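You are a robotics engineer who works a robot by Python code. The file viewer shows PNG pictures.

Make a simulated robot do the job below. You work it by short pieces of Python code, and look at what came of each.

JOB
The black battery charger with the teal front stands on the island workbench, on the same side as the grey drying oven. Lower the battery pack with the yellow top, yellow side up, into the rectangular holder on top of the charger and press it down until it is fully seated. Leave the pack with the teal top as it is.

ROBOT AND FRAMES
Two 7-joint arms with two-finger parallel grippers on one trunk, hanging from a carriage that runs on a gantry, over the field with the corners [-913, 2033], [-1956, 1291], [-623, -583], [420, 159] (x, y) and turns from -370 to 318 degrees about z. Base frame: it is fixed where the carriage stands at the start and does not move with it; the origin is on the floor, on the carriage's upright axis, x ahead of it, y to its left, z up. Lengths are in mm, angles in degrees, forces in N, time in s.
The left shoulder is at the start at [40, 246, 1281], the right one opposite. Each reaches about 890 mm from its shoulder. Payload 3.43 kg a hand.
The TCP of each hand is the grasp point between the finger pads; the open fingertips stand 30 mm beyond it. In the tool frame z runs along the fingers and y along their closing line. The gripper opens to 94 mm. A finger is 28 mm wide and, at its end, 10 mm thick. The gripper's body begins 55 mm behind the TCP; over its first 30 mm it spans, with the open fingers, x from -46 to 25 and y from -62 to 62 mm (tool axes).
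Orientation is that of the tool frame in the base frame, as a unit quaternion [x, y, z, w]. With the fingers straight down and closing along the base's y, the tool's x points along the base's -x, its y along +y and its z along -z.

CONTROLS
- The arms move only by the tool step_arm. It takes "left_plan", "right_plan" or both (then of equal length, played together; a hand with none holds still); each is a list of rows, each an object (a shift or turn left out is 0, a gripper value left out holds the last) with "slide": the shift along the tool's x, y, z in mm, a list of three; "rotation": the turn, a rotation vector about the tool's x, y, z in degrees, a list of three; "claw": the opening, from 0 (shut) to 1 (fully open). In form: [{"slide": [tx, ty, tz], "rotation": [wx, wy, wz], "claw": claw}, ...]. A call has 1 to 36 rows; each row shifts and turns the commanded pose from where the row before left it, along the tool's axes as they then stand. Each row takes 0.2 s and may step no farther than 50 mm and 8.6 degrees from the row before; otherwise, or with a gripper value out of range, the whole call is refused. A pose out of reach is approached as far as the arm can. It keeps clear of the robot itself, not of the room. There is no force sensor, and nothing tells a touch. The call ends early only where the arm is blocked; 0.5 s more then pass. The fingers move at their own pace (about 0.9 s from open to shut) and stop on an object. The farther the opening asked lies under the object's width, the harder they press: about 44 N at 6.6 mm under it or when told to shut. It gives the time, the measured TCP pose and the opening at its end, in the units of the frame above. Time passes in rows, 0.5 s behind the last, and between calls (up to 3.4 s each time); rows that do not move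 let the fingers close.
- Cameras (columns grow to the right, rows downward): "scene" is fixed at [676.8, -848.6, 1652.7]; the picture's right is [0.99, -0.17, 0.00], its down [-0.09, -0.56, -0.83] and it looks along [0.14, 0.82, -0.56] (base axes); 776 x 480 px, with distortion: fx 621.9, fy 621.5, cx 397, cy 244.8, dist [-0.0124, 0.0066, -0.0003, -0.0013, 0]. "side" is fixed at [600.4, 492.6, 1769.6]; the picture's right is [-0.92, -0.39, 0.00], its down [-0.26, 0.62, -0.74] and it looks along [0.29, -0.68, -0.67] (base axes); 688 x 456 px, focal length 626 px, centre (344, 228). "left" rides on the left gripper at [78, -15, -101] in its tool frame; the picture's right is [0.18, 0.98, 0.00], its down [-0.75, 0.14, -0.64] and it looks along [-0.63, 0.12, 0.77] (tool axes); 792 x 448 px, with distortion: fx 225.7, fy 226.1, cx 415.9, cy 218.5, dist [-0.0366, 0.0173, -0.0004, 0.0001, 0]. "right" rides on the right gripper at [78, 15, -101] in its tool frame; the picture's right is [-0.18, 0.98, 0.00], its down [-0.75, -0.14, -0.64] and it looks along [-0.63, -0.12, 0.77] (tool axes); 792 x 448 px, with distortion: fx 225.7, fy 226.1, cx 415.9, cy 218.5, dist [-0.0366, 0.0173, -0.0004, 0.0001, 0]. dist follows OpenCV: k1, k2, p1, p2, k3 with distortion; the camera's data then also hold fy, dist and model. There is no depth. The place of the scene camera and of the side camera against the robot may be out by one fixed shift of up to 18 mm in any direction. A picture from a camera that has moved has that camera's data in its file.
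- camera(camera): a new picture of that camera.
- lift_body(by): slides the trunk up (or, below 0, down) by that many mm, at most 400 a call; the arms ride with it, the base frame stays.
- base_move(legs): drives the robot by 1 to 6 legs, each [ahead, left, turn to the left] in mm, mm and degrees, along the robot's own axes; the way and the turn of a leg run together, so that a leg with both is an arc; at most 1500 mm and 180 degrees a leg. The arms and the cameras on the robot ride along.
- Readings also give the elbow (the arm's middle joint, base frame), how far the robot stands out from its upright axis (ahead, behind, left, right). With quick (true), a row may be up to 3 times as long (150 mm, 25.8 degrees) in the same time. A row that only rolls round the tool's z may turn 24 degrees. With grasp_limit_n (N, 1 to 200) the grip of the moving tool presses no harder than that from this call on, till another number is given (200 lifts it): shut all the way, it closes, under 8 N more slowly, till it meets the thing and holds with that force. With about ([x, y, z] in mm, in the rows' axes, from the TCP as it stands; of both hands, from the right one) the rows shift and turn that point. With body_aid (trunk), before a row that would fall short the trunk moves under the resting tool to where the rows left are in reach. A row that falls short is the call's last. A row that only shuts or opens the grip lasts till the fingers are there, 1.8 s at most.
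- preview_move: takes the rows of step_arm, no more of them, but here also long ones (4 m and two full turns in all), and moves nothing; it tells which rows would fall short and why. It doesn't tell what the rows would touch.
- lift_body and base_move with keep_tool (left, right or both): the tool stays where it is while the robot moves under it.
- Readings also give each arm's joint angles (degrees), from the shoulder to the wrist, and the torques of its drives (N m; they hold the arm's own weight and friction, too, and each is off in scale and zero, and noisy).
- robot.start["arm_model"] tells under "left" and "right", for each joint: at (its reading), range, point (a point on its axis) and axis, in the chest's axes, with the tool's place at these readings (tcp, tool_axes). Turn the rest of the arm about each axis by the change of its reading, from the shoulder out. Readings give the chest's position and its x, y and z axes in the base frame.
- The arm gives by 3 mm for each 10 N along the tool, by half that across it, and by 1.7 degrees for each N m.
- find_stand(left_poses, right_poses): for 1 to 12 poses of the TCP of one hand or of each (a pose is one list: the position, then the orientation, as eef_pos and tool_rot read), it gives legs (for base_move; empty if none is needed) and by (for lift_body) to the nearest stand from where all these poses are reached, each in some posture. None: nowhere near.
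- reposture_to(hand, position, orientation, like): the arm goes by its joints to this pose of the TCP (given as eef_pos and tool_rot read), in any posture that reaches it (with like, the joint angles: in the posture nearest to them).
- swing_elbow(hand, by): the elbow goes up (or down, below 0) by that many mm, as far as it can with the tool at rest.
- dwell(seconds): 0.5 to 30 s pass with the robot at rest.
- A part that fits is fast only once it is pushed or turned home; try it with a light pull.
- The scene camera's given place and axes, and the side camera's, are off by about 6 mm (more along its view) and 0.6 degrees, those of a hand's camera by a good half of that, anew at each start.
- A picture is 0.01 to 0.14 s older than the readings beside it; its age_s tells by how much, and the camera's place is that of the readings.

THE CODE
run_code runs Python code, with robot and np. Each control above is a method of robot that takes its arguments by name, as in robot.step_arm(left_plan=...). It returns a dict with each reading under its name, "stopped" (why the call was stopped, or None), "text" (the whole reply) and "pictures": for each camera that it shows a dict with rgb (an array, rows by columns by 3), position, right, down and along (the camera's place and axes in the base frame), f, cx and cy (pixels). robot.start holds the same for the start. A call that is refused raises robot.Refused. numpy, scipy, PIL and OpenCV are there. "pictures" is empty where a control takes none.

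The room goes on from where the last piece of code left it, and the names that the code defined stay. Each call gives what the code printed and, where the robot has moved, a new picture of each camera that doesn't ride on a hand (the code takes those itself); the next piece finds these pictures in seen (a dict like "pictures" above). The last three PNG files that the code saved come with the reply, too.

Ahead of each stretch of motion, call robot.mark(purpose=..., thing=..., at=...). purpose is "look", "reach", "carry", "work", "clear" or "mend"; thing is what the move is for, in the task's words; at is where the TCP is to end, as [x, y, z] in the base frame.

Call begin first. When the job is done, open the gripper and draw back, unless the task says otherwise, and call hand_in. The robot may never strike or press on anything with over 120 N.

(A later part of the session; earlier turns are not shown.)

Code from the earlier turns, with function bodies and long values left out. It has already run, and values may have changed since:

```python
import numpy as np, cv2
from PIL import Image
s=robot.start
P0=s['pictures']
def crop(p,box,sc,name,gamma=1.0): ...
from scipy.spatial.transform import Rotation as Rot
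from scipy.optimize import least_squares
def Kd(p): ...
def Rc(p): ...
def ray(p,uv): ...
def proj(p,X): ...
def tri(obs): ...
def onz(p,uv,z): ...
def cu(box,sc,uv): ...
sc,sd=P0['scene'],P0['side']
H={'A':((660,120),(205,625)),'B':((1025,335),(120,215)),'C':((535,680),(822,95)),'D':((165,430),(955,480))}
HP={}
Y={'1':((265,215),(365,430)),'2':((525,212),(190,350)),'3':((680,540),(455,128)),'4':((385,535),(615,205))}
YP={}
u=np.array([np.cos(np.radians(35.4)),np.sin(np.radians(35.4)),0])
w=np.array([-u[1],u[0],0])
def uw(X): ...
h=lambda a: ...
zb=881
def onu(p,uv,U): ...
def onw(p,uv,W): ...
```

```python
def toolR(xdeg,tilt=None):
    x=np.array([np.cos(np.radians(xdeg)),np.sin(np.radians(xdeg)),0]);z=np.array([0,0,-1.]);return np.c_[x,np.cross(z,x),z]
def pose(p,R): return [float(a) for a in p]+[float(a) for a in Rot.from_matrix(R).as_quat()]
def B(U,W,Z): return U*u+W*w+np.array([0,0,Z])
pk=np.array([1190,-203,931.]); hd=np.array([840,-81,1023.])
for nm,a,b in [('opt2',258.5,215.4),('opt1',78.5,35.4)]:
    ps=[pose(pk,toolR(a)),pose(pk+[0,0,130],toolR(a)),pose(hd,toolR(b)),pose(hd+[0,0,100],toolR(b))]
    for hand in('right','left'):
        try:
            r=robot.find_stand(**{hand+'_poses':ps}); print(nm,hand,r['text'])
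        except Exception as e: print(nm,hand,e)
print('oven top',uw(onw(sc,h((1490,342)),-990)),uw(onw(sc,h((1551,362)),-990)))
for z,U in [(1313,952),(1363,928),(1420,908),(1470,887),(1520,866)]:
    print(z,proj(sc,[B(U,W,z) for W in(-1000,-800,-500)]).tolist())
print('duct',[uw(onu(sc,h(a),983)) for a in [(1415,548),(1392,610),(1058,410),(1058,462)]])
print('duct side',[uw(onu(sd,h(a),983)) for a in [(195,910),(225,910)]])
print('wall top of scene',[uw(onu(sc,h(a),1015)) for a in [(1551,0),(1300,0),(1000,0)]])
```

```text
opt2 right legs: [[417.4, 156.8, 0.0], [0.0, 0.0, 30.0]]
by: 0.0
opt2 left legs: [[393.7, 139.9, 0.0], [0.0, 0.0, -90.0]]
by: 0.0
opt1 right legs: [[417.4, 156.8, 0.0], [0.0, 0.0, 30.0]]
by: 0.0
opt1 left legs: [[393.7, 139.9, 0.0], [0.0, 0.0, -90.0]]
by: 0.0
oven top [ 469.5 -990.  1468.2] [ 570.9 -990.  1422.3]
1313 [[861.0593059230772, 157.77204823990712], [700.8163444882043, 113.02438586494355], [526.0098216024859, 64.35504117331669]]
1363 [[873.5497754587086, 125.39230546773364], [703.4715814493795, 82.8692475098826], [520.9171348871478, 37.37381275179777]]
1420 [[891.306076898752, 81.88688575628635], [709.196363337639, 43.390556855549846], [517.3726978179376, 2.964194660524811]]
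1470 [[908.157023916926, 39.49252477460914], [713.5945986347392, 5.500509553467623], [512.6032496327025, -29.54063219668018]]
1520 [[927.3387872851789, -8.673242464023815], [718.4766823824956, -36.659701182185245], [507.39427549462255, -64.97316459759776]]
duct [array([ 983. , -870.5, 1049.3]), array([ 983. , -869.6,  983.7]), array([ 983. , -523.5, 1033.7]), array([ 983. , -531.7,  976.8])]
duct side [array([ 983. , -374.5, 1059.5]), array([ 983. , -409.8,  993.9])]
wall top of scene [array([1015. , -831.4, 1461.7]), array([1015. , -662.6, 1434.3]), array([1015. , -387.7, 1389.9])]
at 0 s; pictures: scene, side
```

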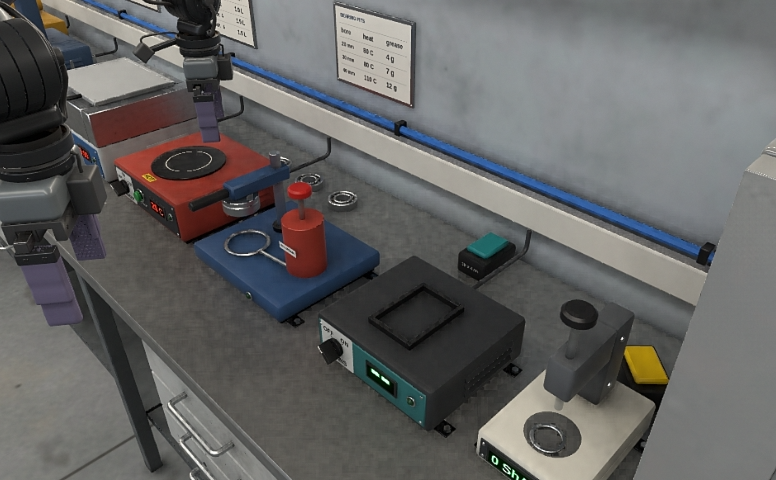

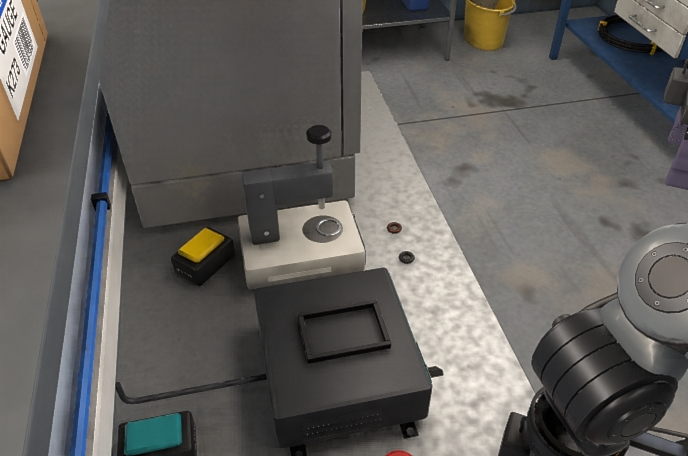

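```python
AM=s['arm_model']
def fk(hand,q):
    m=AM[hand];R=np.eye(3);t=np.zeros(3);pts=[];axs=[]
    for i in range(7):
        p=np.array(m['point'][i]);a=np.array(m['axis'][i]);a=a/np.linalg.norm(a)
        pts.append(R@p+t);axs.append(R@a)
        Ri=Rot.from_rotvec(a*np.radians(q[i]-m['at'][i])).as_matrix()
        t=R@(p-Ri@p)+t;R=R@Ri
    return R@np.array(m['tcp'])+t,R@np.array(m['tool_axes']).T,np.array(pts),np.array(axs)
def Rz(d): return Rot.from_euler('z',d,degrees=True).as_matrix()
def ik(hand,p,R,q0,chest,head,wreg=0.02):
    Rh=Rz(head);pc=Rh.T@(np.array(p)-chest);Rc_=Rh.T@R
    rg=np.array(AM[hand]['range'])
    def f(q):
        a,b,_,_=fk(hand,q)
        return np.r_[a-pc,300*Rot.from_matrix(b@Rc_.T).as_rotvec(),wreg*(q-q0)]
    r=least_squares(f,np.clip(q0,rg[:,0]+1.1,rg[:,1]-1.1),bounds=(rg[:,0]+1,rg[:,1]-1))
    pts=fk(hand,r.x)[2]@Rh.T+chest
    return r.x,np.linalg.norm(r.fun[:6]),pts
from scipy.spatial.transform import Slerp
def track(hand,wps,q0,chest,head,n=8,verbose=True):
    q=np.array(q0,float)
    for (p0,R0),(p1,R1) in zip(wps[:-1],wps[1:]):
        sl=Slerp([0,1],Rot.from_matrix([R0,R1]));em=0
        for k in range(1,n+1):
            q,e,pts=ik(hand,np.array(p0)+(np.array(p1)-p0)*k/n,sl(k/n).as_matrix(),q,chest,head);em=max(em,e)
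        if verbose: print('  tcp',uw(np.array(p1)),'q',q,'err %.1f'%em,'elb',uw(pts[3]),'j5',uw(pts[4]))
    return q
qr=np.array(s['right_joint angles']);ql=np.array(s['left_joint angles'])
for head,cz in [(30,1281),(35.4,1281),(45,1281),(35.4,1200),(35.4,1150),(45,1200)]:
    chest=B(430,-110,cz);print(head,cz)
    p0=Rz(head)@np.array([457,-314,19.5])+chest
    track('right',[(p0,toolR(180+head)),(B(640,-560,1150),toolR(215.4)),(B(850,-740,1100),toolR(250)),(pk+[0,0,100],toolR(258.5)),(pk,toolR(258.5)),(pk+[0,0,110],toolR(258.5)),(B(830,-700,1060),toolR(240)),(hd+[0,0,40],toolR(215.4)),(hd,toolR(215.4))],qr,chest,head)
```

```text
30 1281
  tcp [ 640. -560. 1150.] q [ 31.3 119.4 -16.1 140.9 -80.7  29.5 125.7] err 0.0 elb [ 361.7 -651.5 1432.3] j5 [ 617.5 -528.7 1408.1]
  tcp [ 850. -740. 1100.] q [-35.7 132.4   4.7  79.5 -56.8  39.5  67.5] err 0.0 elb [ 582.2 -621.1 1450. ] j5 [ 839.5 -691.5 1350.4]
  tcp [ 852.4 -854.8 1031. ] q [-59.8 132.7   1.3  51.  -40.8  53.5  54.1] err 0.0 elb [ 637.  -626.5 1369.8] j5 [ 844.5 -792.6 1267.6]
  tcp [ 852.4 -854.8  931. ] q [-65.  133.5  -8.9  59.4 -12.5  45.2  75.9] err 21.0 elb [ 643.5 -627.6 1350.1] j5 [ 807.4 -791.9 1185.1]
  tcp [ 852.4 -854.8 1041. ] q [-55.3 138.2 -17.5  57.4 -12.3  57.3  76.8] err 14.2 elb [ 643.  -611.5 1396.5] j5 [ 819.6 -797.9 1273.4]
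  tcp [ 830. -700. 1060.] q [-32.6 143.9 -14.4  95.2 -26.2  38.3  99.6] err 0.0 elb [ 597.1 -579.8 1491.4] j5 [ 802.7 -660.  1311.4]
  tcp [ 637.8 -552.6 1063. ] q [ 40.2 106.5 -36.2 143.  -83.   11.7 128.1] err 0.8 elb [ 384.5 -684.6 1357. ] j5 [ 628.8 -540.9 1329.5]
  tcp [ 637.8 -552.6 1023. ] q [ 38.5 104.6 -43.7 141.9 -78.4   3.7 127.2] err 0.4 elb [ 392.8 -688.5 1345.7] j5 [ 634.7 -548.6 1291. ]
35.4 1281
  tcp [ 640. -560. 1150.] q [ 46.4 124.  -30.3 143.  -83.   30.3 123.2] err 2.3 elb [ 360.9 -645.8 1422.3] j5 [ 620.3 -529.2 1408.1]
  tcp [ 850. -740. 1100.] q [-25.4 122.9   1.2  81.7 -66.2  33.   62.2] err 0.0 elb [ 577.3 -640.4 1434.2] j5 [ 844.9 -697.8 1355.6]
  tcp [ 852.4 -854.8 1031. ] q [-52.1 124.2  -0.3  53.8 -49.1  48.3  46.7] err 0.0 elb [ 639.2 -636.6 1373. ] j5 [ 852.6 -796.6 1273.1]
  tcp [ 852.4 -854.8  931. ] q [-65.  127.1 -11.2  56.5 -13.   47.4  74. ] err 3.3 elb [ 663.7 -630.1 1337.5] j5 [ 823.3 -801.3 1175.3]
  tcp [ 852.4 -854.8 1041. ] q [-47.3 131.9 -22.4  61.6 -18.6  54.4  70.5] err 0.0 elb [ 649.4 -616.3 1407.1] j5 [ 826.9 -796.6 1276.6]
  tcp [ 830. -700. 1060.] q [-23.8 137.4 -20.7  98.4 -32.3  35.4  95.2] err 0.0 elb [ 594.5 -593.5 1490.5] j5 [ 807.5 -660.7 1313.8]
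  tcp [ 637.8 -552.6 1063. ] q [ 57.4 113.6 -54.7 143.  -83.   12.6 124. ] err 12.5 elb [ 385.  -676.8 1356.8] j5 [ 638.9 -550.9 1328.5]
  tcp [ 637.8 -552.6 1023. ] q [ 68.7 110.5 -72.  143.  -83.    3.4 123.8] err 12.0 elb [ 388.8 -683.9 1323. ] j5 [ 640.6 -555.  1289.7]
45 1281
  tcp [ 640. -560. 1150.] q [ 58.6 139.  -46.4 143.  -83.   32.1 114.5] err 15.0 elb [ 358.6 -614.4 1424.7] j5 [ 632.7 -538.6 1410.1]
  tcp [ 850. -740. 1100.] q [ 11.6 110.  -22.7  83.6 -81.9  20.6  54.1] err 0.0 elb [ 571.4 -662.8 1389.3] j5 [ 850.5 -712.5 1363.2]
  tcp [ 852.4 -854.8 1031. ] q [-28.5 109.2 -10.8  54.  -65.2  36.9  32. ] err 0.0 elb [ 640.7 -650.4 1359.4] j5 [ 864.4 -809.5 1283.5]
  tcp [ 852.4 -854.8  931. ] q [-52.2 106.1  -0.   53.2 -48.   37.6  42.5] err 0.0 elb [ 657.  -651.3 1314. ] j5 [ 856.  -807.4 1183. ]
  tcp [ 852.4 -854.8 1041. ] q [-27.2 110.  -11.8  54.  -66.1  37.6  31.6] err 0.0 elb [ 640.4 -649.1 1364.7] j5 [ 864.9 -808.9 1293. ]
  tcp [ 830. -700. 1060.] q [ 19.6 112.4 -36.   97.9 -72.3  18.9  75.1] err 0.0 elb [ 550.2 -664.  1395.3] j5 [ 825.7 -675.2 1324. ]
  tcp [ 637.8 -552.6 1063. ] q [ 70.5 130.3 -70.3 143.  -83.   13.7 115.1] err 25.7 elb [ 377.6 -650.  1356.4] j5 [ 647.6 -564.6 1327.1]
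  tcp [ 637.8 -552.6 1023. ] q [ 78.5 128.2 -83.6 143.  -83.    4.  115. ] err 25.2 elb [ 380.2 -657.8 1321.1] j5 [ 648.5 -568.8 1286.7]
35.4 1200
  tcp [ 640. -560. 1150.] q [ 39.8 134.7 -16.1 137.6 -83.   45.  118.2] err 0.0 elb [ 344.3 -603.  1397.5] j5 [ 613.9 -511.3 1395.3]
  tcp [ 850. -740. 1100.] q [-19.9 134.8  -8.5  80.4 -62.4  46.6  62.7] err 0.0 elb [ 579.1 -599.7 1411. ] j5 [ 842.7 -683.7 1343.8]
  tcp [ 852.4 -854.8 1031. ] q [-42.  130.9 -12.9  55.6 -47.5  57.2  48.5] err 0.0 elb [ 637.3 -617.  1340.5] j5 [ 850.5 -789.2 1263.4]
  tcp [ 852.4 -854.8  931. ] q [-53.2 125.1  -4.7  55.9 -40.2  49.   53.6] err 0.0 elb [ 642.7 -635.  1290.4] j5 [ 845.5 -796.3 1172.3]
  tcp [ 852.4 -854.8 1041. ] q [-41.3 131.6 -13.8  55.2 -47.8  58.4  48.1] err 0.0 elb [ 637.6 -614.4 1344.8] j5 [ 851.  -788.3 1272. ]
  tcp [ 830. -700. 1060.] q [-13.2 128.9  -7.3  93.6 -63.4  36.2  80. ] err 0.0 elb [ 548.3 -622.2 1397.1] j5 [ 818.3 -655.4 1313.2]
  tcp [ 637.8 -552.6 1063. ] q [ 45.9 123.  -30.5 143.  -83.   30.  123.9] err 9.3 elb [ 365.9 -649.  1338.4] j5 [ 623.8 -529.2 1322.9]
  tcp [ 637.8 -552.6 1023. ] q [ 49.9 118.1 -40.9 143.  -83.   21.7 124. ] err 13.5 elb [ 377.1 -664.8 1309. ] j5 [ 633.1 -542.1 1286.8]
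35.4 1150
  tcp [ 640. -560. 1150.] q [ 36.  142.6 -11.4 132.  -83.   53.  112.5] err 0.0 elb [ 338.8 -566.7 1382.8] j5 [ 616.1 -502.3 1387.1]
  tcp [ 850. -740. 1100.] q [-18.9 141.7 -13.   77.5 -60.9  55.2  61.4] err 0.0 elb [ 583.6 -571.7 1387.4] j5 [ 843.2 -676.2 1334.7]
  tcp [ 852.4 -854.8 1031. ] q [-38.8 135.2 -18.9  54.4 -46.1  64.   49. ] err 0.0 elb [ 639.3 -601.9 1313.4] j5 [ 849.8 -784.7 1255.4]
  tcp [ 852.4 -854.8  931. ] q [-45.9 128.3 -11.2  57.4 -41.2  53.1  53.4] err 0.0 elb [ 638.8 -625.8 1270.7] j5 [ 845.3 -792.8 1168. ]
  tcp [ 852.4 -854.8 1041. ] q [-38.5 136.  -19.8  53.8 -46.1  65.4  48.7] err 0.0 elb [ 640.1 -599.  1316.8] j5 [ 850.1 -783.8 1263.6]
  tcp [ 830. -700. 1060.] q [-11.2 135.8 -10.1  91.8 -62.5  43.9  78.9] err 0.0 elb [ 546.6 -596.2 1378.7] j5 [ 817.2 -647.3 1306.4]
  tcp [ 637.8 -552.6 1063. ] q [ 37.9 139.1 -22.9 142.7 -70.6  40.7 123.7] err 0.0 elb [ 340.2 -587.2 1363.3] j5 [ 609.5 -510.2 1312.3]
  tcp [ 637.8 -552.6 1023. ] q [ 45.3 124.3 -28.3 143.  -83.   31.9 123.8] err 7.4 elb [ 362.6 -644.6 1295.1] j5 [ 620.9 -525.5 1281.4]
45 1200
  tcp [ 640. -560. 1150.] q [ 51.5 146.  -30.8 140.6 -83.   45.3 114. ] err 11.7 elb [ 350.9 -578.7 1390.1] j5 [ 626.5 -507.2 1388.6]
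  tcp [ 850. -740. 1100.] q [  1.1 129.  -26.1  84.6 -69.5  41.1  57.6] err 0.0 elb [ 579.7 -610.  1403.1] j5 [ 847.9 -688.7 1348.9]
  tcp [ 852.4 -854.8 1031. ] q [-21.3 121.8 -29.   59.1 -55.9  51.4  40. ] err 0.0 elb [ 644.3 -623.6 1344.3] j5 [ 859.7 -794.3 1269.9]
  tcp [ 852.4 -854.8  931. ] q [-29.5 113.3 -22.4  59.6 -49.   42.9  44.4] err 0.0 elb [ 647.6 -643.2 1292.8] j5 [ 854.6 -801.7 1178.3]
  tcp [ 852.4 -854.8 1041. ] q [-21.1 122.8 -29.5  58.8 -56.3  52.6  39.6] err 0.0 elb [ 644.9 -620.8 1349. ] j5 [ 860.2 -793.3 1278.6]
  tcp [ 830. -700. 1060.] q [ 11.4 125.8 -30.2  98.1 -68.6  32.3  76.2] err 0.0 elb [ 548.  -627.9 1386.8] j5 [ 822.1 -659.  1316.1]
  tcp [ 637.8 -552.6 1063. ] q [ 58.8 138.1 -47.2 143.  -83.   31.8 114.9] err 22.4 elb [ 362.1 -618.  1340.6] j5 [ 635.5 -539.7 1324.8]
  tcp [ 637.8 -552.6 1023. ] q [ 63.8 133.8 -57.8 143.  -83.   23.2 115.1] err 26.8 elb [ 371.3 -636.3 1310. ] j5 [ 643.1 -554.6 1287.2]
at 0 s; pictures: none, as the robot has not moved
```

```python
print('bath foot',uw(onz(sc,h((213,362)),881)))
Wb=uw(onz(sc,h((213,362)),881))[1]
print('bath top',[uw(onw(sc,h(a),Wb)) for a in [(178,228),(385,168),(200,208)]])
print('hotplate',uw(onz(sc,h((372,484)),881)))
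print('post',uw(tri([(sc,h((549,308))),(P0['left'],h((945,430)))])[0]))
def path_rows(p0,R0,wps,claw=None,vmax=40,wmax=7.0,nmin=3,n=None,blend=0.35):
    """smooth path through rounded corners; returns rows and poses"""
    P=[np.array(p0,float)]+[np.array(a[0],float) for a in wps]; Rs=Rot.from_matrix([R0]+[a[1] for a in wps])
    rv=[(Rs[0].inv()*r).as_rotvec() for r in Rs]
    Q=np.array([np.r_[p,np.degrees(r)*vmax/wmax] for p,r in zip(P,rv)])
    pts=[Q[0]]
    for i in range(1,len(Q)-1):
        a=Q[i]+(Q[i-1]-Q[i])*blend;b=Q[i]+(Q[i+1]-Q[i])*blend
        for t in np.linspace(0,1,12): pts.append((1-t)**2*a+2*t*(1-t)*Q[i]+t*t*b)
    pts.append(Q[-1]);pts=np.array(pts)
    dd=np.diff(pts,axis=0);L=np.r_[0,np.cumsum(np.maximum(np.linalg.norm(dd[:,:3],axis=1),np.linalg.norm(dd[:,3:],axis=1))+1e-9)]
    def prof(n):
        v=np.minimum(1,np.minimum((np.arange(n)+0.7)/2.5,(n-np.arange(n)-0.4)/3));return v
    if n is None:
        n=nmin
        while L[-1]*prof(n).max()/prof(n).sum()>vmax:n+=1
    ss=np.cumsum(prof(n));ss=ss/ss[-1]*L[-1]
    rows=[];pp=P[0];Rp=R0;poses=[]
    for x in ss:
        q=np.array([np.interp(x,L,pts[:,j]) for j in range(6)])
        Rn=R0@Rot.from_rotvec(np.radians(q[3:]*wmax/vmax)).as_matrix()
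        r={'slide':[round(float(a),3) for a in Rp.T@(q[:3]-pp)],'rotation':[round(float(a),4) for a in np.degrees(Rot.from_matrix(Rp.T@Rn).as_rotvec())]}
        if claw is not None:r['claw']=claw
        rows.append(r);pp=q[:3];Rp=Rn;poses.append((pp,Rp))
    return rows,poses
def cur(r,hand='right'): return np.array(r[hand+'_eef_pos'],float),Rot.from_quat(r[hand+'_tool_rot']).as_matrix()
HEAD=45.;S1=B(300,-60,0);S2=B(431,-111,0)
prel=Rz(-HEAD)@(B(640,-553,1100)-S1);print(prel)
ch0=np.array([0,0,1281.])
print('right');q1=track('right',[cur(s),(prel,toolR(215.4-HEAD))],qr,ch0,0)
p2=B(640,-553,1100)+S2-S1
q2=track('right',[(p2,toolR(215.4)),(B(850,-740,1085),toolR(245)),(pk+[0,0,100],toolR(258.5)),(pk,toolR(258.5)),(pk+[0,0,110],toolR(258.5)),(B(830,-700,1060),toolR(240)),(hd+[0,0,40]+S2-S1,toolR(215.4))],q1,S2+ch0,HEAD)
track('right',[(hd+[0,0,40],toolR(215.4)),(hd,toolR(215.4))],q2,S1+ch0,HEAD)
print('left');lp=np.array([310,420,1260.])
q3=track('left',[cur(s,'left'),(lp,toolR(180))],ql,ch0,0)
print([uw(Rz(HEAD)@a+S2+ch0) for a in fk('left',q3)[2]])
rr,_=path_rows(*cur(s),[(prel,toolR(215.4-HEAD))]);lr,_=path_rows(*cur(s,'left'),[(lp,toolR(180))],n=len(rr))
print(len(rr),robot.preview_move(left_plan=lr,right_plan=rr)['text'])
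```

```text
bath foot [534.5 462.2 881. ]
bath top [array([ 539.9,  462.2, 1064. ]), array([ 821.5,  462.2, 1067.9]), array([ 571.7,  462.2, 1080.8])]
hotplate [536.8  58.5 881. ]
post [ 677.5 -125.8 1114.4]
[ 253.  -542.8 1100. ]
right
  tcp [-108.2 -589.  1100. ] q [ 31.8 123.5 -39.8 124.5 -70.9  21.  117.7] err 0.0 elb [-336.5 -423.  1438.3] j5 [ -99.9 -562.2 1363. ]
  tcp [ 850. -740. 1085.] q [  4.  117.6 -28.6  87.8 -67.   28.4  65.7] err 0.0 elb [ 579.8 -647.1 1426.2] j5 [ 846.5 -703.1 1343.8]
  tcp [ 852.4 -854.8 1031. ] q [-26.  113.9 -22.8  59.6 -53.2  42.8  41.7] err 0.0 elb [ 644.  -643.8 1381.5] j5 [ 857.1 -802.  1278.4]
  tcp [ 852.4 -854.8  931. ] q [-48.4 108.5  -9.5  56.3 -40.5  39.9  49. ] err 0.0 elb [ 661.2 -649.2 1326. ] j5 [ 850.5 -804.8 1181. ]
  tcp [ 852.4 -854.8 1041. ] q [-24.9 114.8 -24.   59.9 -53.5  43.7  41.6] err 0.0 elb [ 643.4 -642.  1387.6] j5 [ 857.3 -801.2 1287.6]
  tcp [ 830. -700. 1060.] q [ 11.1 118.5 -35.7  99.9 -62.5  23.6  79. ] err 0.0 elb [ 559.4 -649.8 1428.7] j5 [ 822.6 -669.6 1321.6]
  tcp [ 768.8 -603.6 1063. ] q [ 26.8 123.7 -43.7 125.4 -62.6  17.2 119.2] err 0.0 elb [ 504.8 -646.2 1442.8] j5 [ 757.5 -583.5 1327.7]
  tcp [ 637.8 -552.6 1023. ] q [ 25.1 119.8 -47.7 124.6 -59.4  11.7 119.1] err 0.0 elb [ 388.  -604.5 1424.3] j5 [ 630.1 -538.7 1289.5]
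left
  tcp [ 496.   162.8 1260. ] q [ 169.    53.3 -146.   124.6  -83.    39.2  141.8] err 89.9 elb [ 380.9  351.8 1488.5] j5 [ 440.9   73.5 1480. ]
[array([ 441.6,   66.4, 1281. ]), array([ 429.4,  138.4, 1281. ]), array([ 427.2,  220.8, 1340.6]), array([ 451.6,  407.1, 1488.5]), array([ 690.8,  252.7, 1480. ]), array([ 724.1,  290.2, 1420.2]), array([ 724.4,  291.2, 1365.2])]
12 left hand would fall short: row 8, 9, 10, 11, 12 (row 8: joint 1, 3, 5 at its end (1 is at the shoulder); short by 7.0 mm and 0.0 degrees; another posture of the arm reaches the last pose; with body_aid the robot looks for a place from which the rows are in reach)
at 0 s; pictures: scene, side
```

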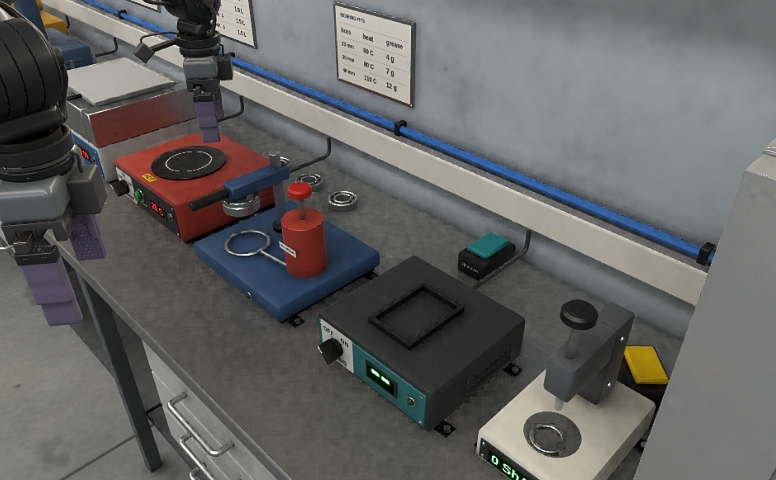

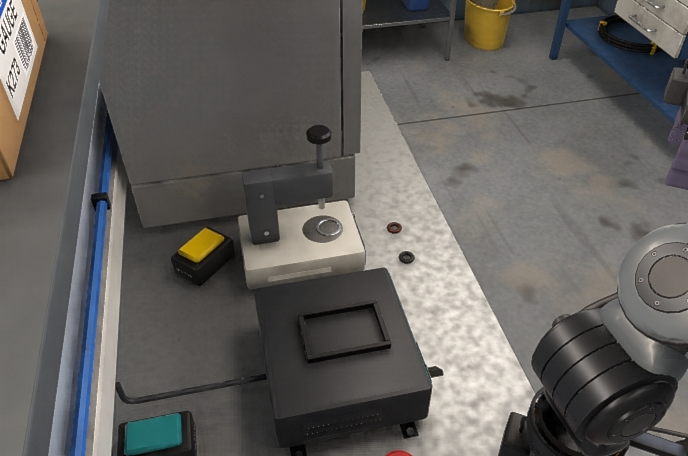

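```python
for lp,yaw in [((350,200,1240),180),((330,150,1240),180),((310,100,1240),180),((350,250,1240),180),((350,200,1220),180),((320,120,1220),170),((360,300,1220),180),((350,200,1260),180)]:
    lp=np.array(lp,float)
    q3=track('left',[cur(s,'left'),(lp,toolR(yaw))],ql,ch0,0)
    lr,_=path_rows(*cur(s,'left'),[(lp,toolR(yaw))],n=len(rr))
    print(lp,[uw(Rz(HEAD)@a+S2+ch0) for a in fk('left',q3)[2][3:]],robot.preview_move(left_plan=lr,right_plan=rr)['text'][:150])
```

```text
tcp [ 401.2  -39.7 1240. ] q [ 145.1   43.5 -109.9  127.5  -82.6   42.6  169.7] err 0.0 elb [ 429.1  257.1 1493. ] j5 [ 353.3  -17.3 1487.5]
[ 350.  200. 1240.] [array([ 552.6,  374.2, 1493. ]), array([ 693.1,  126.5, 1487.5]), array([ 742.7,  144.5, 1430. ]), array([ 742.8,  144.6, 1375. ])] every row is in reach
  tcp [ 355.9  -68.9 1240. ] q [ 141.7   37.8 -104.4  124.7  -83.    45.4  171. ] err 28.7 elb [ 431.1  221.2 1501. ] j5 [ 333.   -46.1 1495.2]
[ 330.  150. 1240.] [array([ 579.4,  350.2, 1501. ]), array([ 699.1,   91.8, 1495.2]), array([ 750.7,  106.6, 1438.5]), array([ 748.8,  106.6, 1383.5])] left hand would fall short: row 9, 10, 11, 12 (row 9: joint 5, 7 at its end (1 is at the shoulder); short by 4.0 mm and 0.0 degrees; another posture o
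  tcp [ 310.6  -98.1 1240. ] q [ 140.3   29.9 -101.6  119.7  -83.    48.6  171. ] err 58.4 elb [ 422.2  176.3 1515. ] j5 [ 309.4  -85.  1504.2]
[ 310.  100. 1240.] [array([ 604.9,  312.2, 1515. ]), array([ 709.8,   47.7, 1504.2]), array([ 763.1,   60.9, 1448.6]), array([ 759.1,   61.7, 1393.7])] left hand would fall short: row 8, 9, 10, 11, 12 (row 8: joint 5, 7 at its end (1 is at the shoulder); short by 14.0 mm and 0.0 degrees; another postu
  tcp [ 430.1    1.  1240. ] q [ 153.2   48.7 -120.6  128.1  -83.    42.7  160.9] err 0.0 elb [ 413.5  298.6 1491.5] j5 [ 379.3   15.9 1487.4]
[ 350.  250. 1240.] [array([ 512.3,  392.5, 1491.5]), array([ 688. ,  168.4, 1487.4]), array([ 734.4,  193.8, 1430. ]), array([ 734.4,  193.9, 1375. ])] every row is in reach
  tcp [ 401.2  -39.7 1220. ] q [ 140.8   44.7 -107.8  129.1  -83.    39.3  171. ] err 1.0 elb [ 442.   254.3 1477.7] j5 [ 357.9  -17.7 1470.8]
[ 350.  200. 1220.] [array([ 563.7,  381.4, 1477.7]), array([ 696.5,  129.5, 1470.8]), array([ 743.3,  145.2, 1410.2]), array([ 743.3,  145.2, 1355.2])] every row is in reach
  tcp [ 330.4  -87.6 1220. ] q [133.4  34.6 -96.  127.4 -83.   41.1 171. ] err 21.2 elb [ 449.3  187.5 1482.3] j5 [ 309.5  -60.5 1475.4]
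[ 320.  120. 1220.] [array([ 616.2,  339.3, 1482.3]), array([ 692.6,   65.1, 1475.4]), array([ 742.2,   70.5, 1415.2]), array([ 740.9,   70.5, 1360.2])] left hand would fall short: row 10, 11, 12 (row 10: joint 5, 7 at its end (1 is at the shoulder); short by 10.0 mm and 0.0 degrees; the last pose is i
  tcp [ 467.2   36.  1220. ] q [ 157.6   53.1 -131.7  126.9  -83.    38.6  151.8] err 0.0 elb [ 408.7  326.6 1478.6] j5 [ 418.9   42.1 1471.1]
[ 360.  300. 1220.] [array([ 489. ,  408.9, 1478.6]), array([ 697.5,  215. , 1471.1]), array([ 735.9,  244.8, 1410. ]), array([ 736. ,  244.9, 1355. ])] every row is in reach
  tcp [ 401.2  -39.7 1260. ] q [ 148.8   42.3 -111.5  125.4  -83.    45.7  167.7] err 0.0 elb [ 416.9  258.9 1506.2] j5 [ 349.7  -17.8 1504.6]
[ 350.  200. 1260.] [array([ 542.7,  366.8, 1506.2]), array([ 690.9,  123.7, 1504.6]), array([ 742.7,  144.5, 1450. ]), array([ 742.8,  144.6, 1395. ])] every row is in reach
at 0 s; pictures: scene, side
```

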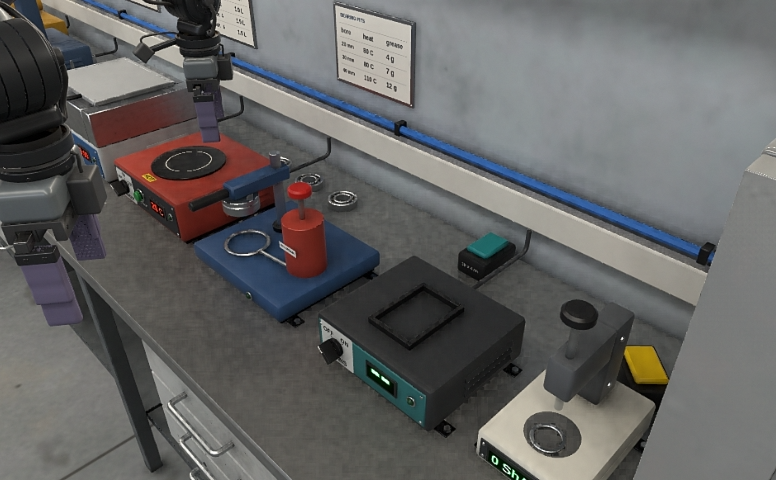

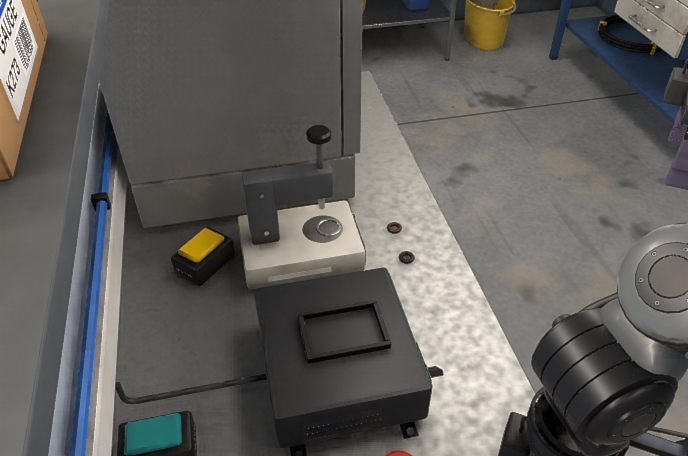

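```python
def show(r,hand='right'):
    p,R=cur(r,hand)
    print('stopped',r['stopped'],'t',r['t'],'tcp',p,'uw',uw(p),'yaw %.2f'%(np.degrees(np.arctan2(R[1,0],R[0,0]))%360),'zaxis',np.round(R[:,2],4).tolist(),'grip',r[hand+'_grip_width'])
    print('  q',r[hand+'_joint angles'],'tq',r[hand+'_joint torques'],'elbow',uw(np.array(r[hand+'_elbow'])),'base',r['robot x, y, heading'],uw(np.array(r['chest position'])))
lr,_=path_rows(*cur(s,'left'),[(np.array([348,255,1232.]),toolR(180))],n=len(rr))
pv=robot.preview_move(left_plan=lr,right_plan=rr)['text'];print(pv)
assert 'every row' in pv
robot.mark(purpose='reach',thing='battery pack with the yellow top',at=[1190,-203,931])
r=robot.step_arm(left_plan=lr,right_plan=rr);show(r);show(r,'left')
if r['stopped'] is None:
    th=np.radians(HEAD);v=Rz(-HEAD/2)@S1*(th/2)/np.sin(th/2)
    r=robot.base_move(legs=[[float(v[0]),float(v[1]),HEAD]]);print(r['text']);show(r);show(r,'left')
c1=robot.camera(camera='right');V1=c1['pictures']['right']
Image.fromarray(V1['rgb']).resize((1584,896),Image.BICUBIC).save('r.png')
```

```text
every row is in reach
stopped None t 2.9 tcp [ 253.4 -543.2 1100.2] uw [-108.1 -589.6 1100.2] yaw 170.60 zaxis [-0.004, 0.0003, -1.0] grip 94.1
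  q [26.2, 127.6, -39.0, 124.9, -64.6, 22.9, 118.6] tq [4.85, 16.06, 4.76, -2.85, -0.21, -0.05, -0.15] elbow [-324.7 -416.2 1463.2] base [-2.3, -0.3, 0.2] [   0.5    0.  1280.9]
stopped None t 2.9 tcp [ 347.1  255.3 1233.5] uw [ 430.8    7.  1233.5] yaw 180.00 zaxis [0.0, 0.0, -1.0] grip 94.0
  q [156.7, 48.4, -125.8, 129.3, -79.5, 42.7, 161.2] tq [12.59, -5.03, 8.77, -3.71, 0.0, 0.32, -0.04] elbow [ 402.3  306.3 1497.3] base [-2.3, -0.3, 0.2] [   0.5    0.  1280.9]
t: 5.6
left_eef_pos: [356.9, 550.0, 1232.6]
left_tool_rot: [-0.376, 0.926, 0.0, 0.0]
left_grip_width: 94.0
left_joint angles: [156.7, 48.4, -125.8, 129.3, -79.5, 42.8, 161.2]
left_joint torques: [12.04, -6.31, 7.79, -5.2, -0.07, 0.29, -0.08]
left_elbow: [54.8, 577.6, 1500.9]
right_eef_pos: [847.6, -86.7, 1099.0]
right_tool_rot: [-0.301, 0.954, -0.002, -0.002]
right_grip_width: 94.1
right_joint angles: [26.0, 127.4, -38.8, 124.8, -64.6, 22.9, 118.7]
right_joint torques: [5.7, 16.02, 4.43, -2.84, -0.17, -0.03, -0.14]
right_elbow: [639.6, -267.7, 1462.1]
trunk travel left (down, up): [-433.0, 348.0]
robot x, y, heading: [286.4, 123.1, 44.5]
stands out: [400.0, 96.0, 562.0, 607.0]
chest position: [285.8, 125.0, 1281.3]
chest axes: [[0.7158, 0.6983, 0.0002], [-0.6983, 0.7158, 0.0002], [-0.0001, -0.0003, 1.0]]
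stopped None t 5.6 tcp [ 847.6  -86.7 1099. ] uw [ 640.7 -561.7 1099. ] yaw 215.02 zaxis [-0.0026, -0.005, -1.0] grip 94.1
  q [26.0, 127.4, -38.8, 124.8, -64.6, 22.9, 118.7] tq [5.7, 16.02, 4.43, -2.84, -0.17, -0.03, -0.14] elbow [ 366.3 -588.7 1462.1] base [286.4, 123.1, 44.5] [ 305.4  -63.7 1281.3]
stopped None t 5.6 tcp [ 356.9  550.  1232.6] uw [ 609.5  241.6 1232.6] yaw 224.20 zaxis [0.0, 0.0, -1.0] grip 94.0
  q [156.7, 48.4, -125.8, 129.3, -79.5, 42.8, 161.2] tq [12.04, -6.31, 7.79, -5.2, -0.07, 0.29, -0.08] elbow [ 379.3  439.1 1500.9] base [286.4, 123.1, 44.5] [ 305.4  -63.7 1281.3]
at 6 s; pictures: scene, side, r.png
```

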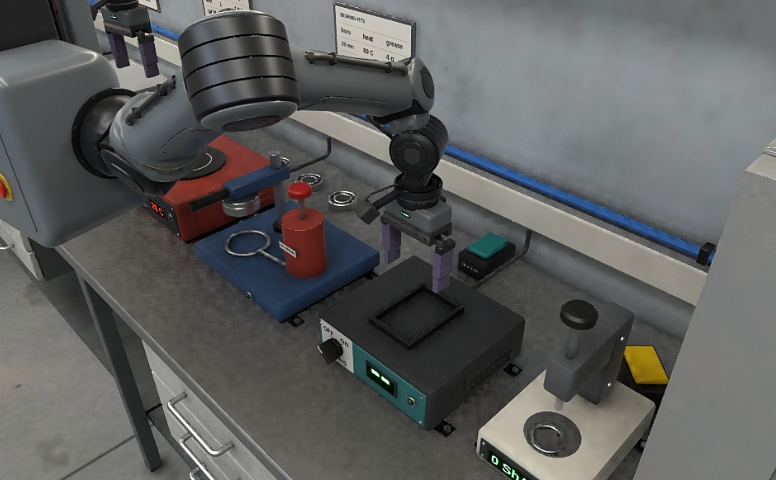

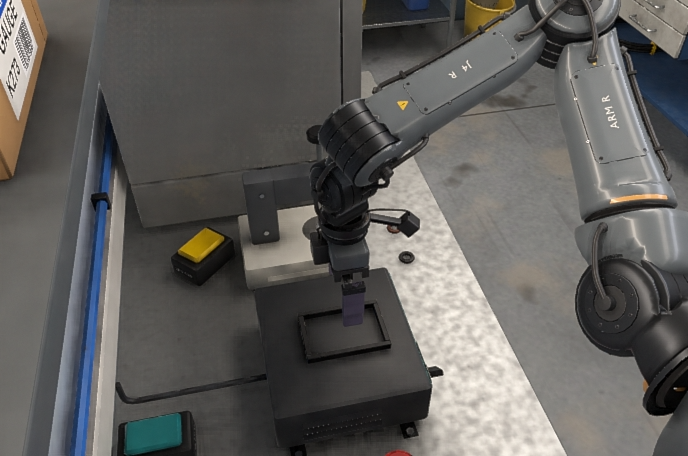

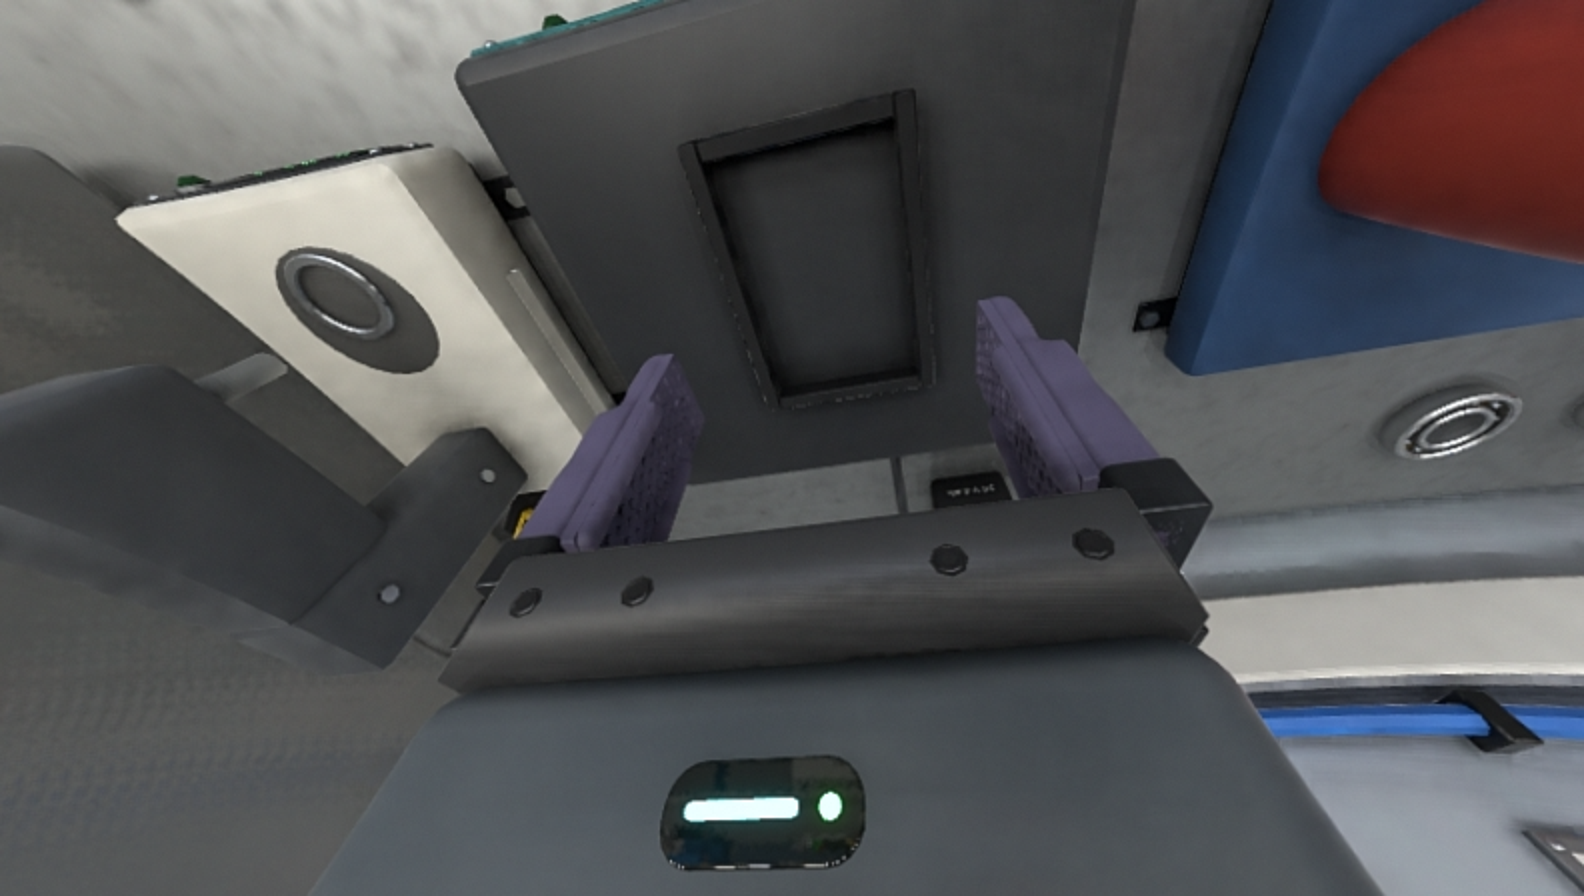

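```python
S1p=seen
crop(V1,(320,30,490,220),6,'a.png',0.55)
crop(seen['scene'],(0,0,330,300),3.5,'b.png',0.8)
chest=np.array(r['chest position']);Rch=np.array(r['chest axes']).T
o,v=ray(seen['scene'],(50,247));oc=Rch.T@(o-chest);vc=Rch.T@v
for y in(-200,-173,-150,-120,-100):print(y,oc+vc*(y-oc[1])/vc[1])
o,v=ray(seen['scene'],(140,205));oc=Rch.T@(o-chest);vc=Rch.T@v
for y in(-200,-173,-150,-120,-100):print(y,oc+vc*(y-oc[1])/vc[1])
X,e=tri([(sc,h((384,411))),(P0['left'],h((828,112)))]);print('lever tip',uw(X),e)
```

```text
-200 [-124.2 -200.   -93.2]
-173 [-114.6 -173.  -109.5]
-150 [-106.3 -150.  -123.3]
-120 [ -95.6 -120.  -141.5]
-100 [ -88.4 -100.  -153.5]
-200 [  13.1 -200.   -94.3]
-173 [  27.6 -173.  -110.6]
-150 [  39.9 -150.  -124.6]
-120 [  56.  -120.  -142.7]
-100 [  66.7 -100.  -154.8]
lever tip [ 495.4 -122.6 1070.3] [7.0, 7.0]
at 6 s; pictures: a.png, b.png
```

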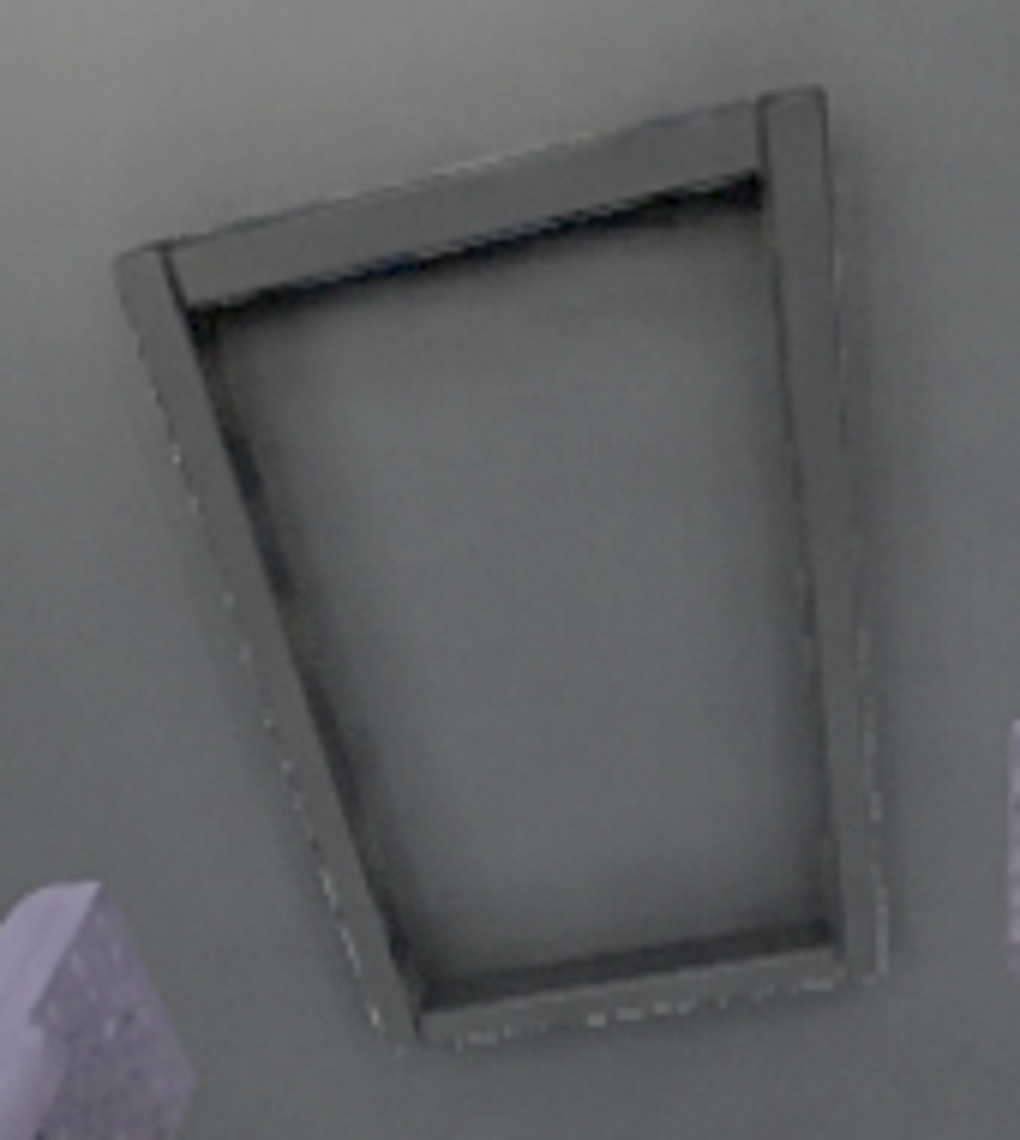

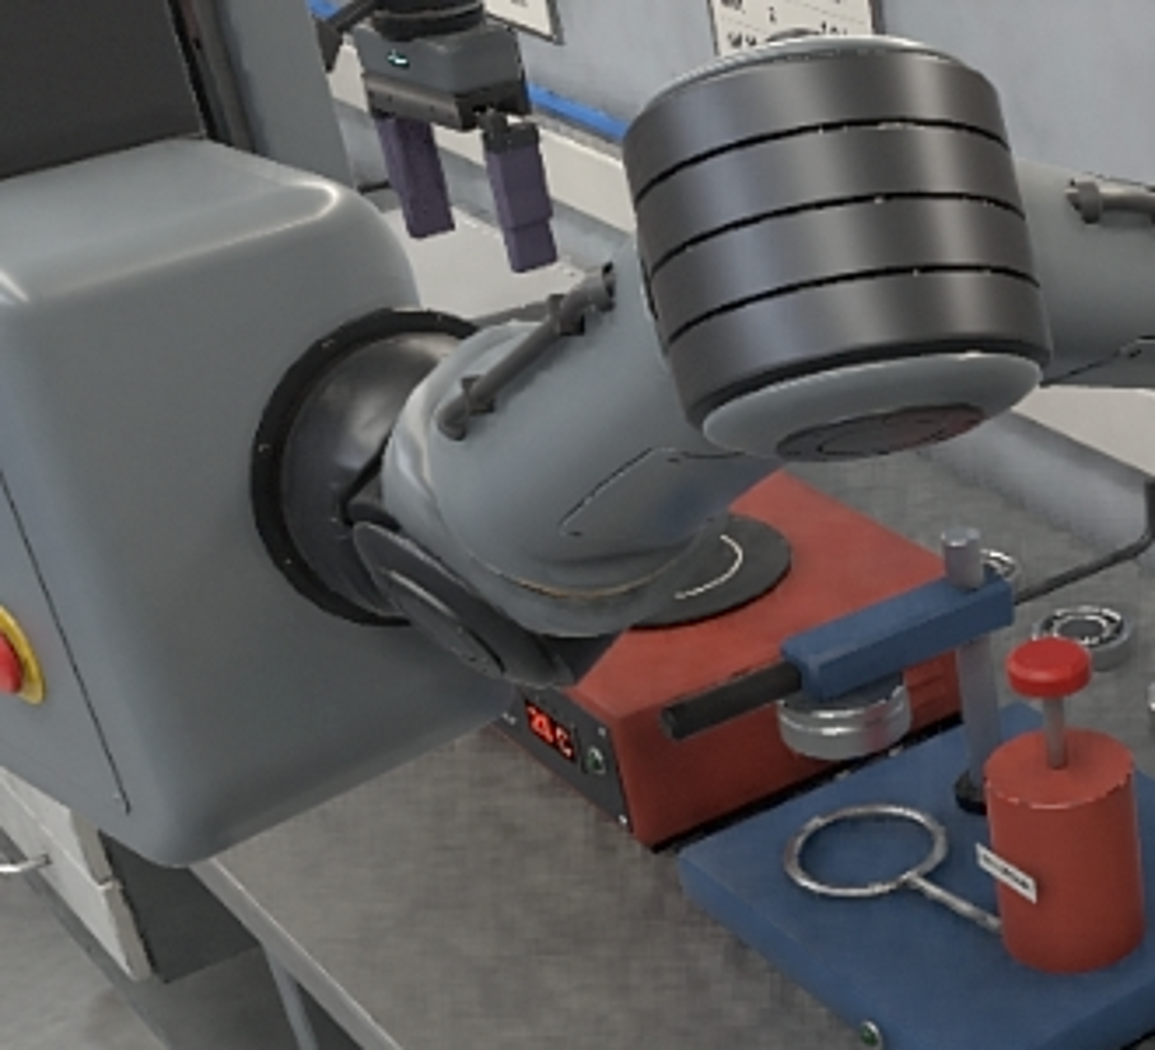

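```python
bx=(320,30)
outer={'C':(113,258),'D':(824,86),'A':(886,978),'B':(395,1052)}
inner={'C':(189,310),'D':(761,170),'A':(842,947),'B':(420,1012)}
for z in (980,986,992):
    for nm,D in(('outer',outer),('inner',inner)):
        pts={k:uw(onz(V1,cu(bx,6,a),z)) for k,a in D.items()}
        print(z,nm,pts,'centre',np.mean(list(pts.values()),0),[round(float(np.linalg.norm(pts[a]-pts[b])),1) for a,b in['AB','BC','CD','DA']])
for k,(a,b) in H.items():
    X,e=tri([(sc,cu((350,270),9,a)),(sd,cu((285,290),9,b)),(V1,cu(bx,6,outer[k]))]);print(k,uw(X),e,uw(HP[k]))
print([uw(onz(sd,cu((285,290),9,a),986.3)) for a in[(168,232),(795,122),(905,455),(240,580)]])
print('wall height', uw(onw(sd,cu((285,290),9,(210,662)),uw(onz(sd,cu((285,290),9,(205,625)),986.3))[1])))
# fingertips for the fixed cameras' shift
crop(seen['scene'],(345,170,475,310),7,'a.png',0.7)
crop(seen['side'],(300,200,430,340),7,'b.png',0.7)
p,R=cur(r)
tips=[p+R@np.array([x,y,30]) for x in(-14,14) for y in(-47,47)]
print((proj(seen['scene'],tips)+0.5-[345,170])*7);print((proj(seen['side'],tips)+0.5-[300,200])*7);print((proj(V1,tips)+0.25)*2)
```

```text
980 outer {'C': array([ 574.9, -615.9,  980. ]), 'D': array([ 575.1, -517.1,  980. ]), 'A': array([ 716.1, -516.7,  980. ]), 'B': array([ 714.9, -615.2,  980. ])} centre [ 645.3 -566.2  980. ] [98.5, 140.0, 98.9, 141.1]
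980 inner {'C': array([ 583. , -607.8,  980. ]), 'D': array([ 582.5, -526.2,  980. ]), 'A': array([ 707.4, -524.6,  980. ]), 'B': array([ 706.4, -607.6,  980. ])} centre [ 644.9 -566.5  980. ] [83.1, 123.4, 81.7, 124.9]
986 outer {'C': array([ 574.6, -614.1,  986. ]), 'D': array([ 574.7, -517.9,  986. ]), 'A': array([ 711.9, -517.5,  986. ]), 'B': array([ 710.8, -613.4,  986. ])} centre [ 643.  -565.7  986. ] [95.9, 136.2, 96.2, 137.2]
986 inner {'C': array([ 582.5, -606.2,  986. ]), 'D': array([ 582. , -526.7,  986. ]), 'A': array([ 703.5, -525.2,  986. ]), 'B': array([ 702.5, -606. ,  986. ])} centre [ 642.6 -566.   986. ] [80.8, 120.0, 79.5, 121.5]
992 outer {'C': array([ 574.3, -612.2,  992. ]), 'D': array([ 574.4, -518.7,  992. ]), 'A': array([ 707.8, -518.3,  992. ]), 'B': array([ 706.6, -611.5,  992. ])} centre [ 640.8 -565.2  992. ] [93.2, 132.4, 93.5, 133.4]
992 inner {'C': array([ 581.9, -604.5,  992. ]), 'D': array([ 581.4, -527.3,  992. ]), 'A': array([ 699.6, -525.8,  992. ]), 'B': array([ 698.6, -604.3,  992. ])} centre [ 640.4 -565.5  992. ] [78.5, 116.7, 77.3, 118.1]
A [ 704.8 -511.2  987.3] [7.0, 2.6, 8.6] [ 703.1 -506.9  986.1]
B [ 703.  -603.4  989. ] [6.0, 5.0, 9.2] [ 703.  -598.3  985.7]
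C [ 572.4 -604.4  987.8] [5.9, 5.2, 8.9] [ 572.9 -598.4  985.7]
D [ 572.6 -511.9  985.9] [6.6, 2.0, 6.3] [ 572.2 -507.5  987.1]
[array([ 696.8, -593.7,  986.3]), array([ 580.9, -594.1,  986.3]), array([ 581.4, -517.2,  986.3]), array([ 697.9, -516.5,  986.3])]
wall height [ 704.8 -508.8  975.7]
[[756.2 787.2]
 [450.4 611.2]
 [670.4 842.5]
 [364.3 660.6]]
[[187.1 484.9]
 [275.  808.6]
 [310.9 465.1]
 [407.6 785.7]]
[[716.8 420.5]
 [975.6 379.9]
 [687.6 355. ]
 [976.6 304.1]]
at 6 s; pictures: a.png, b.png
```

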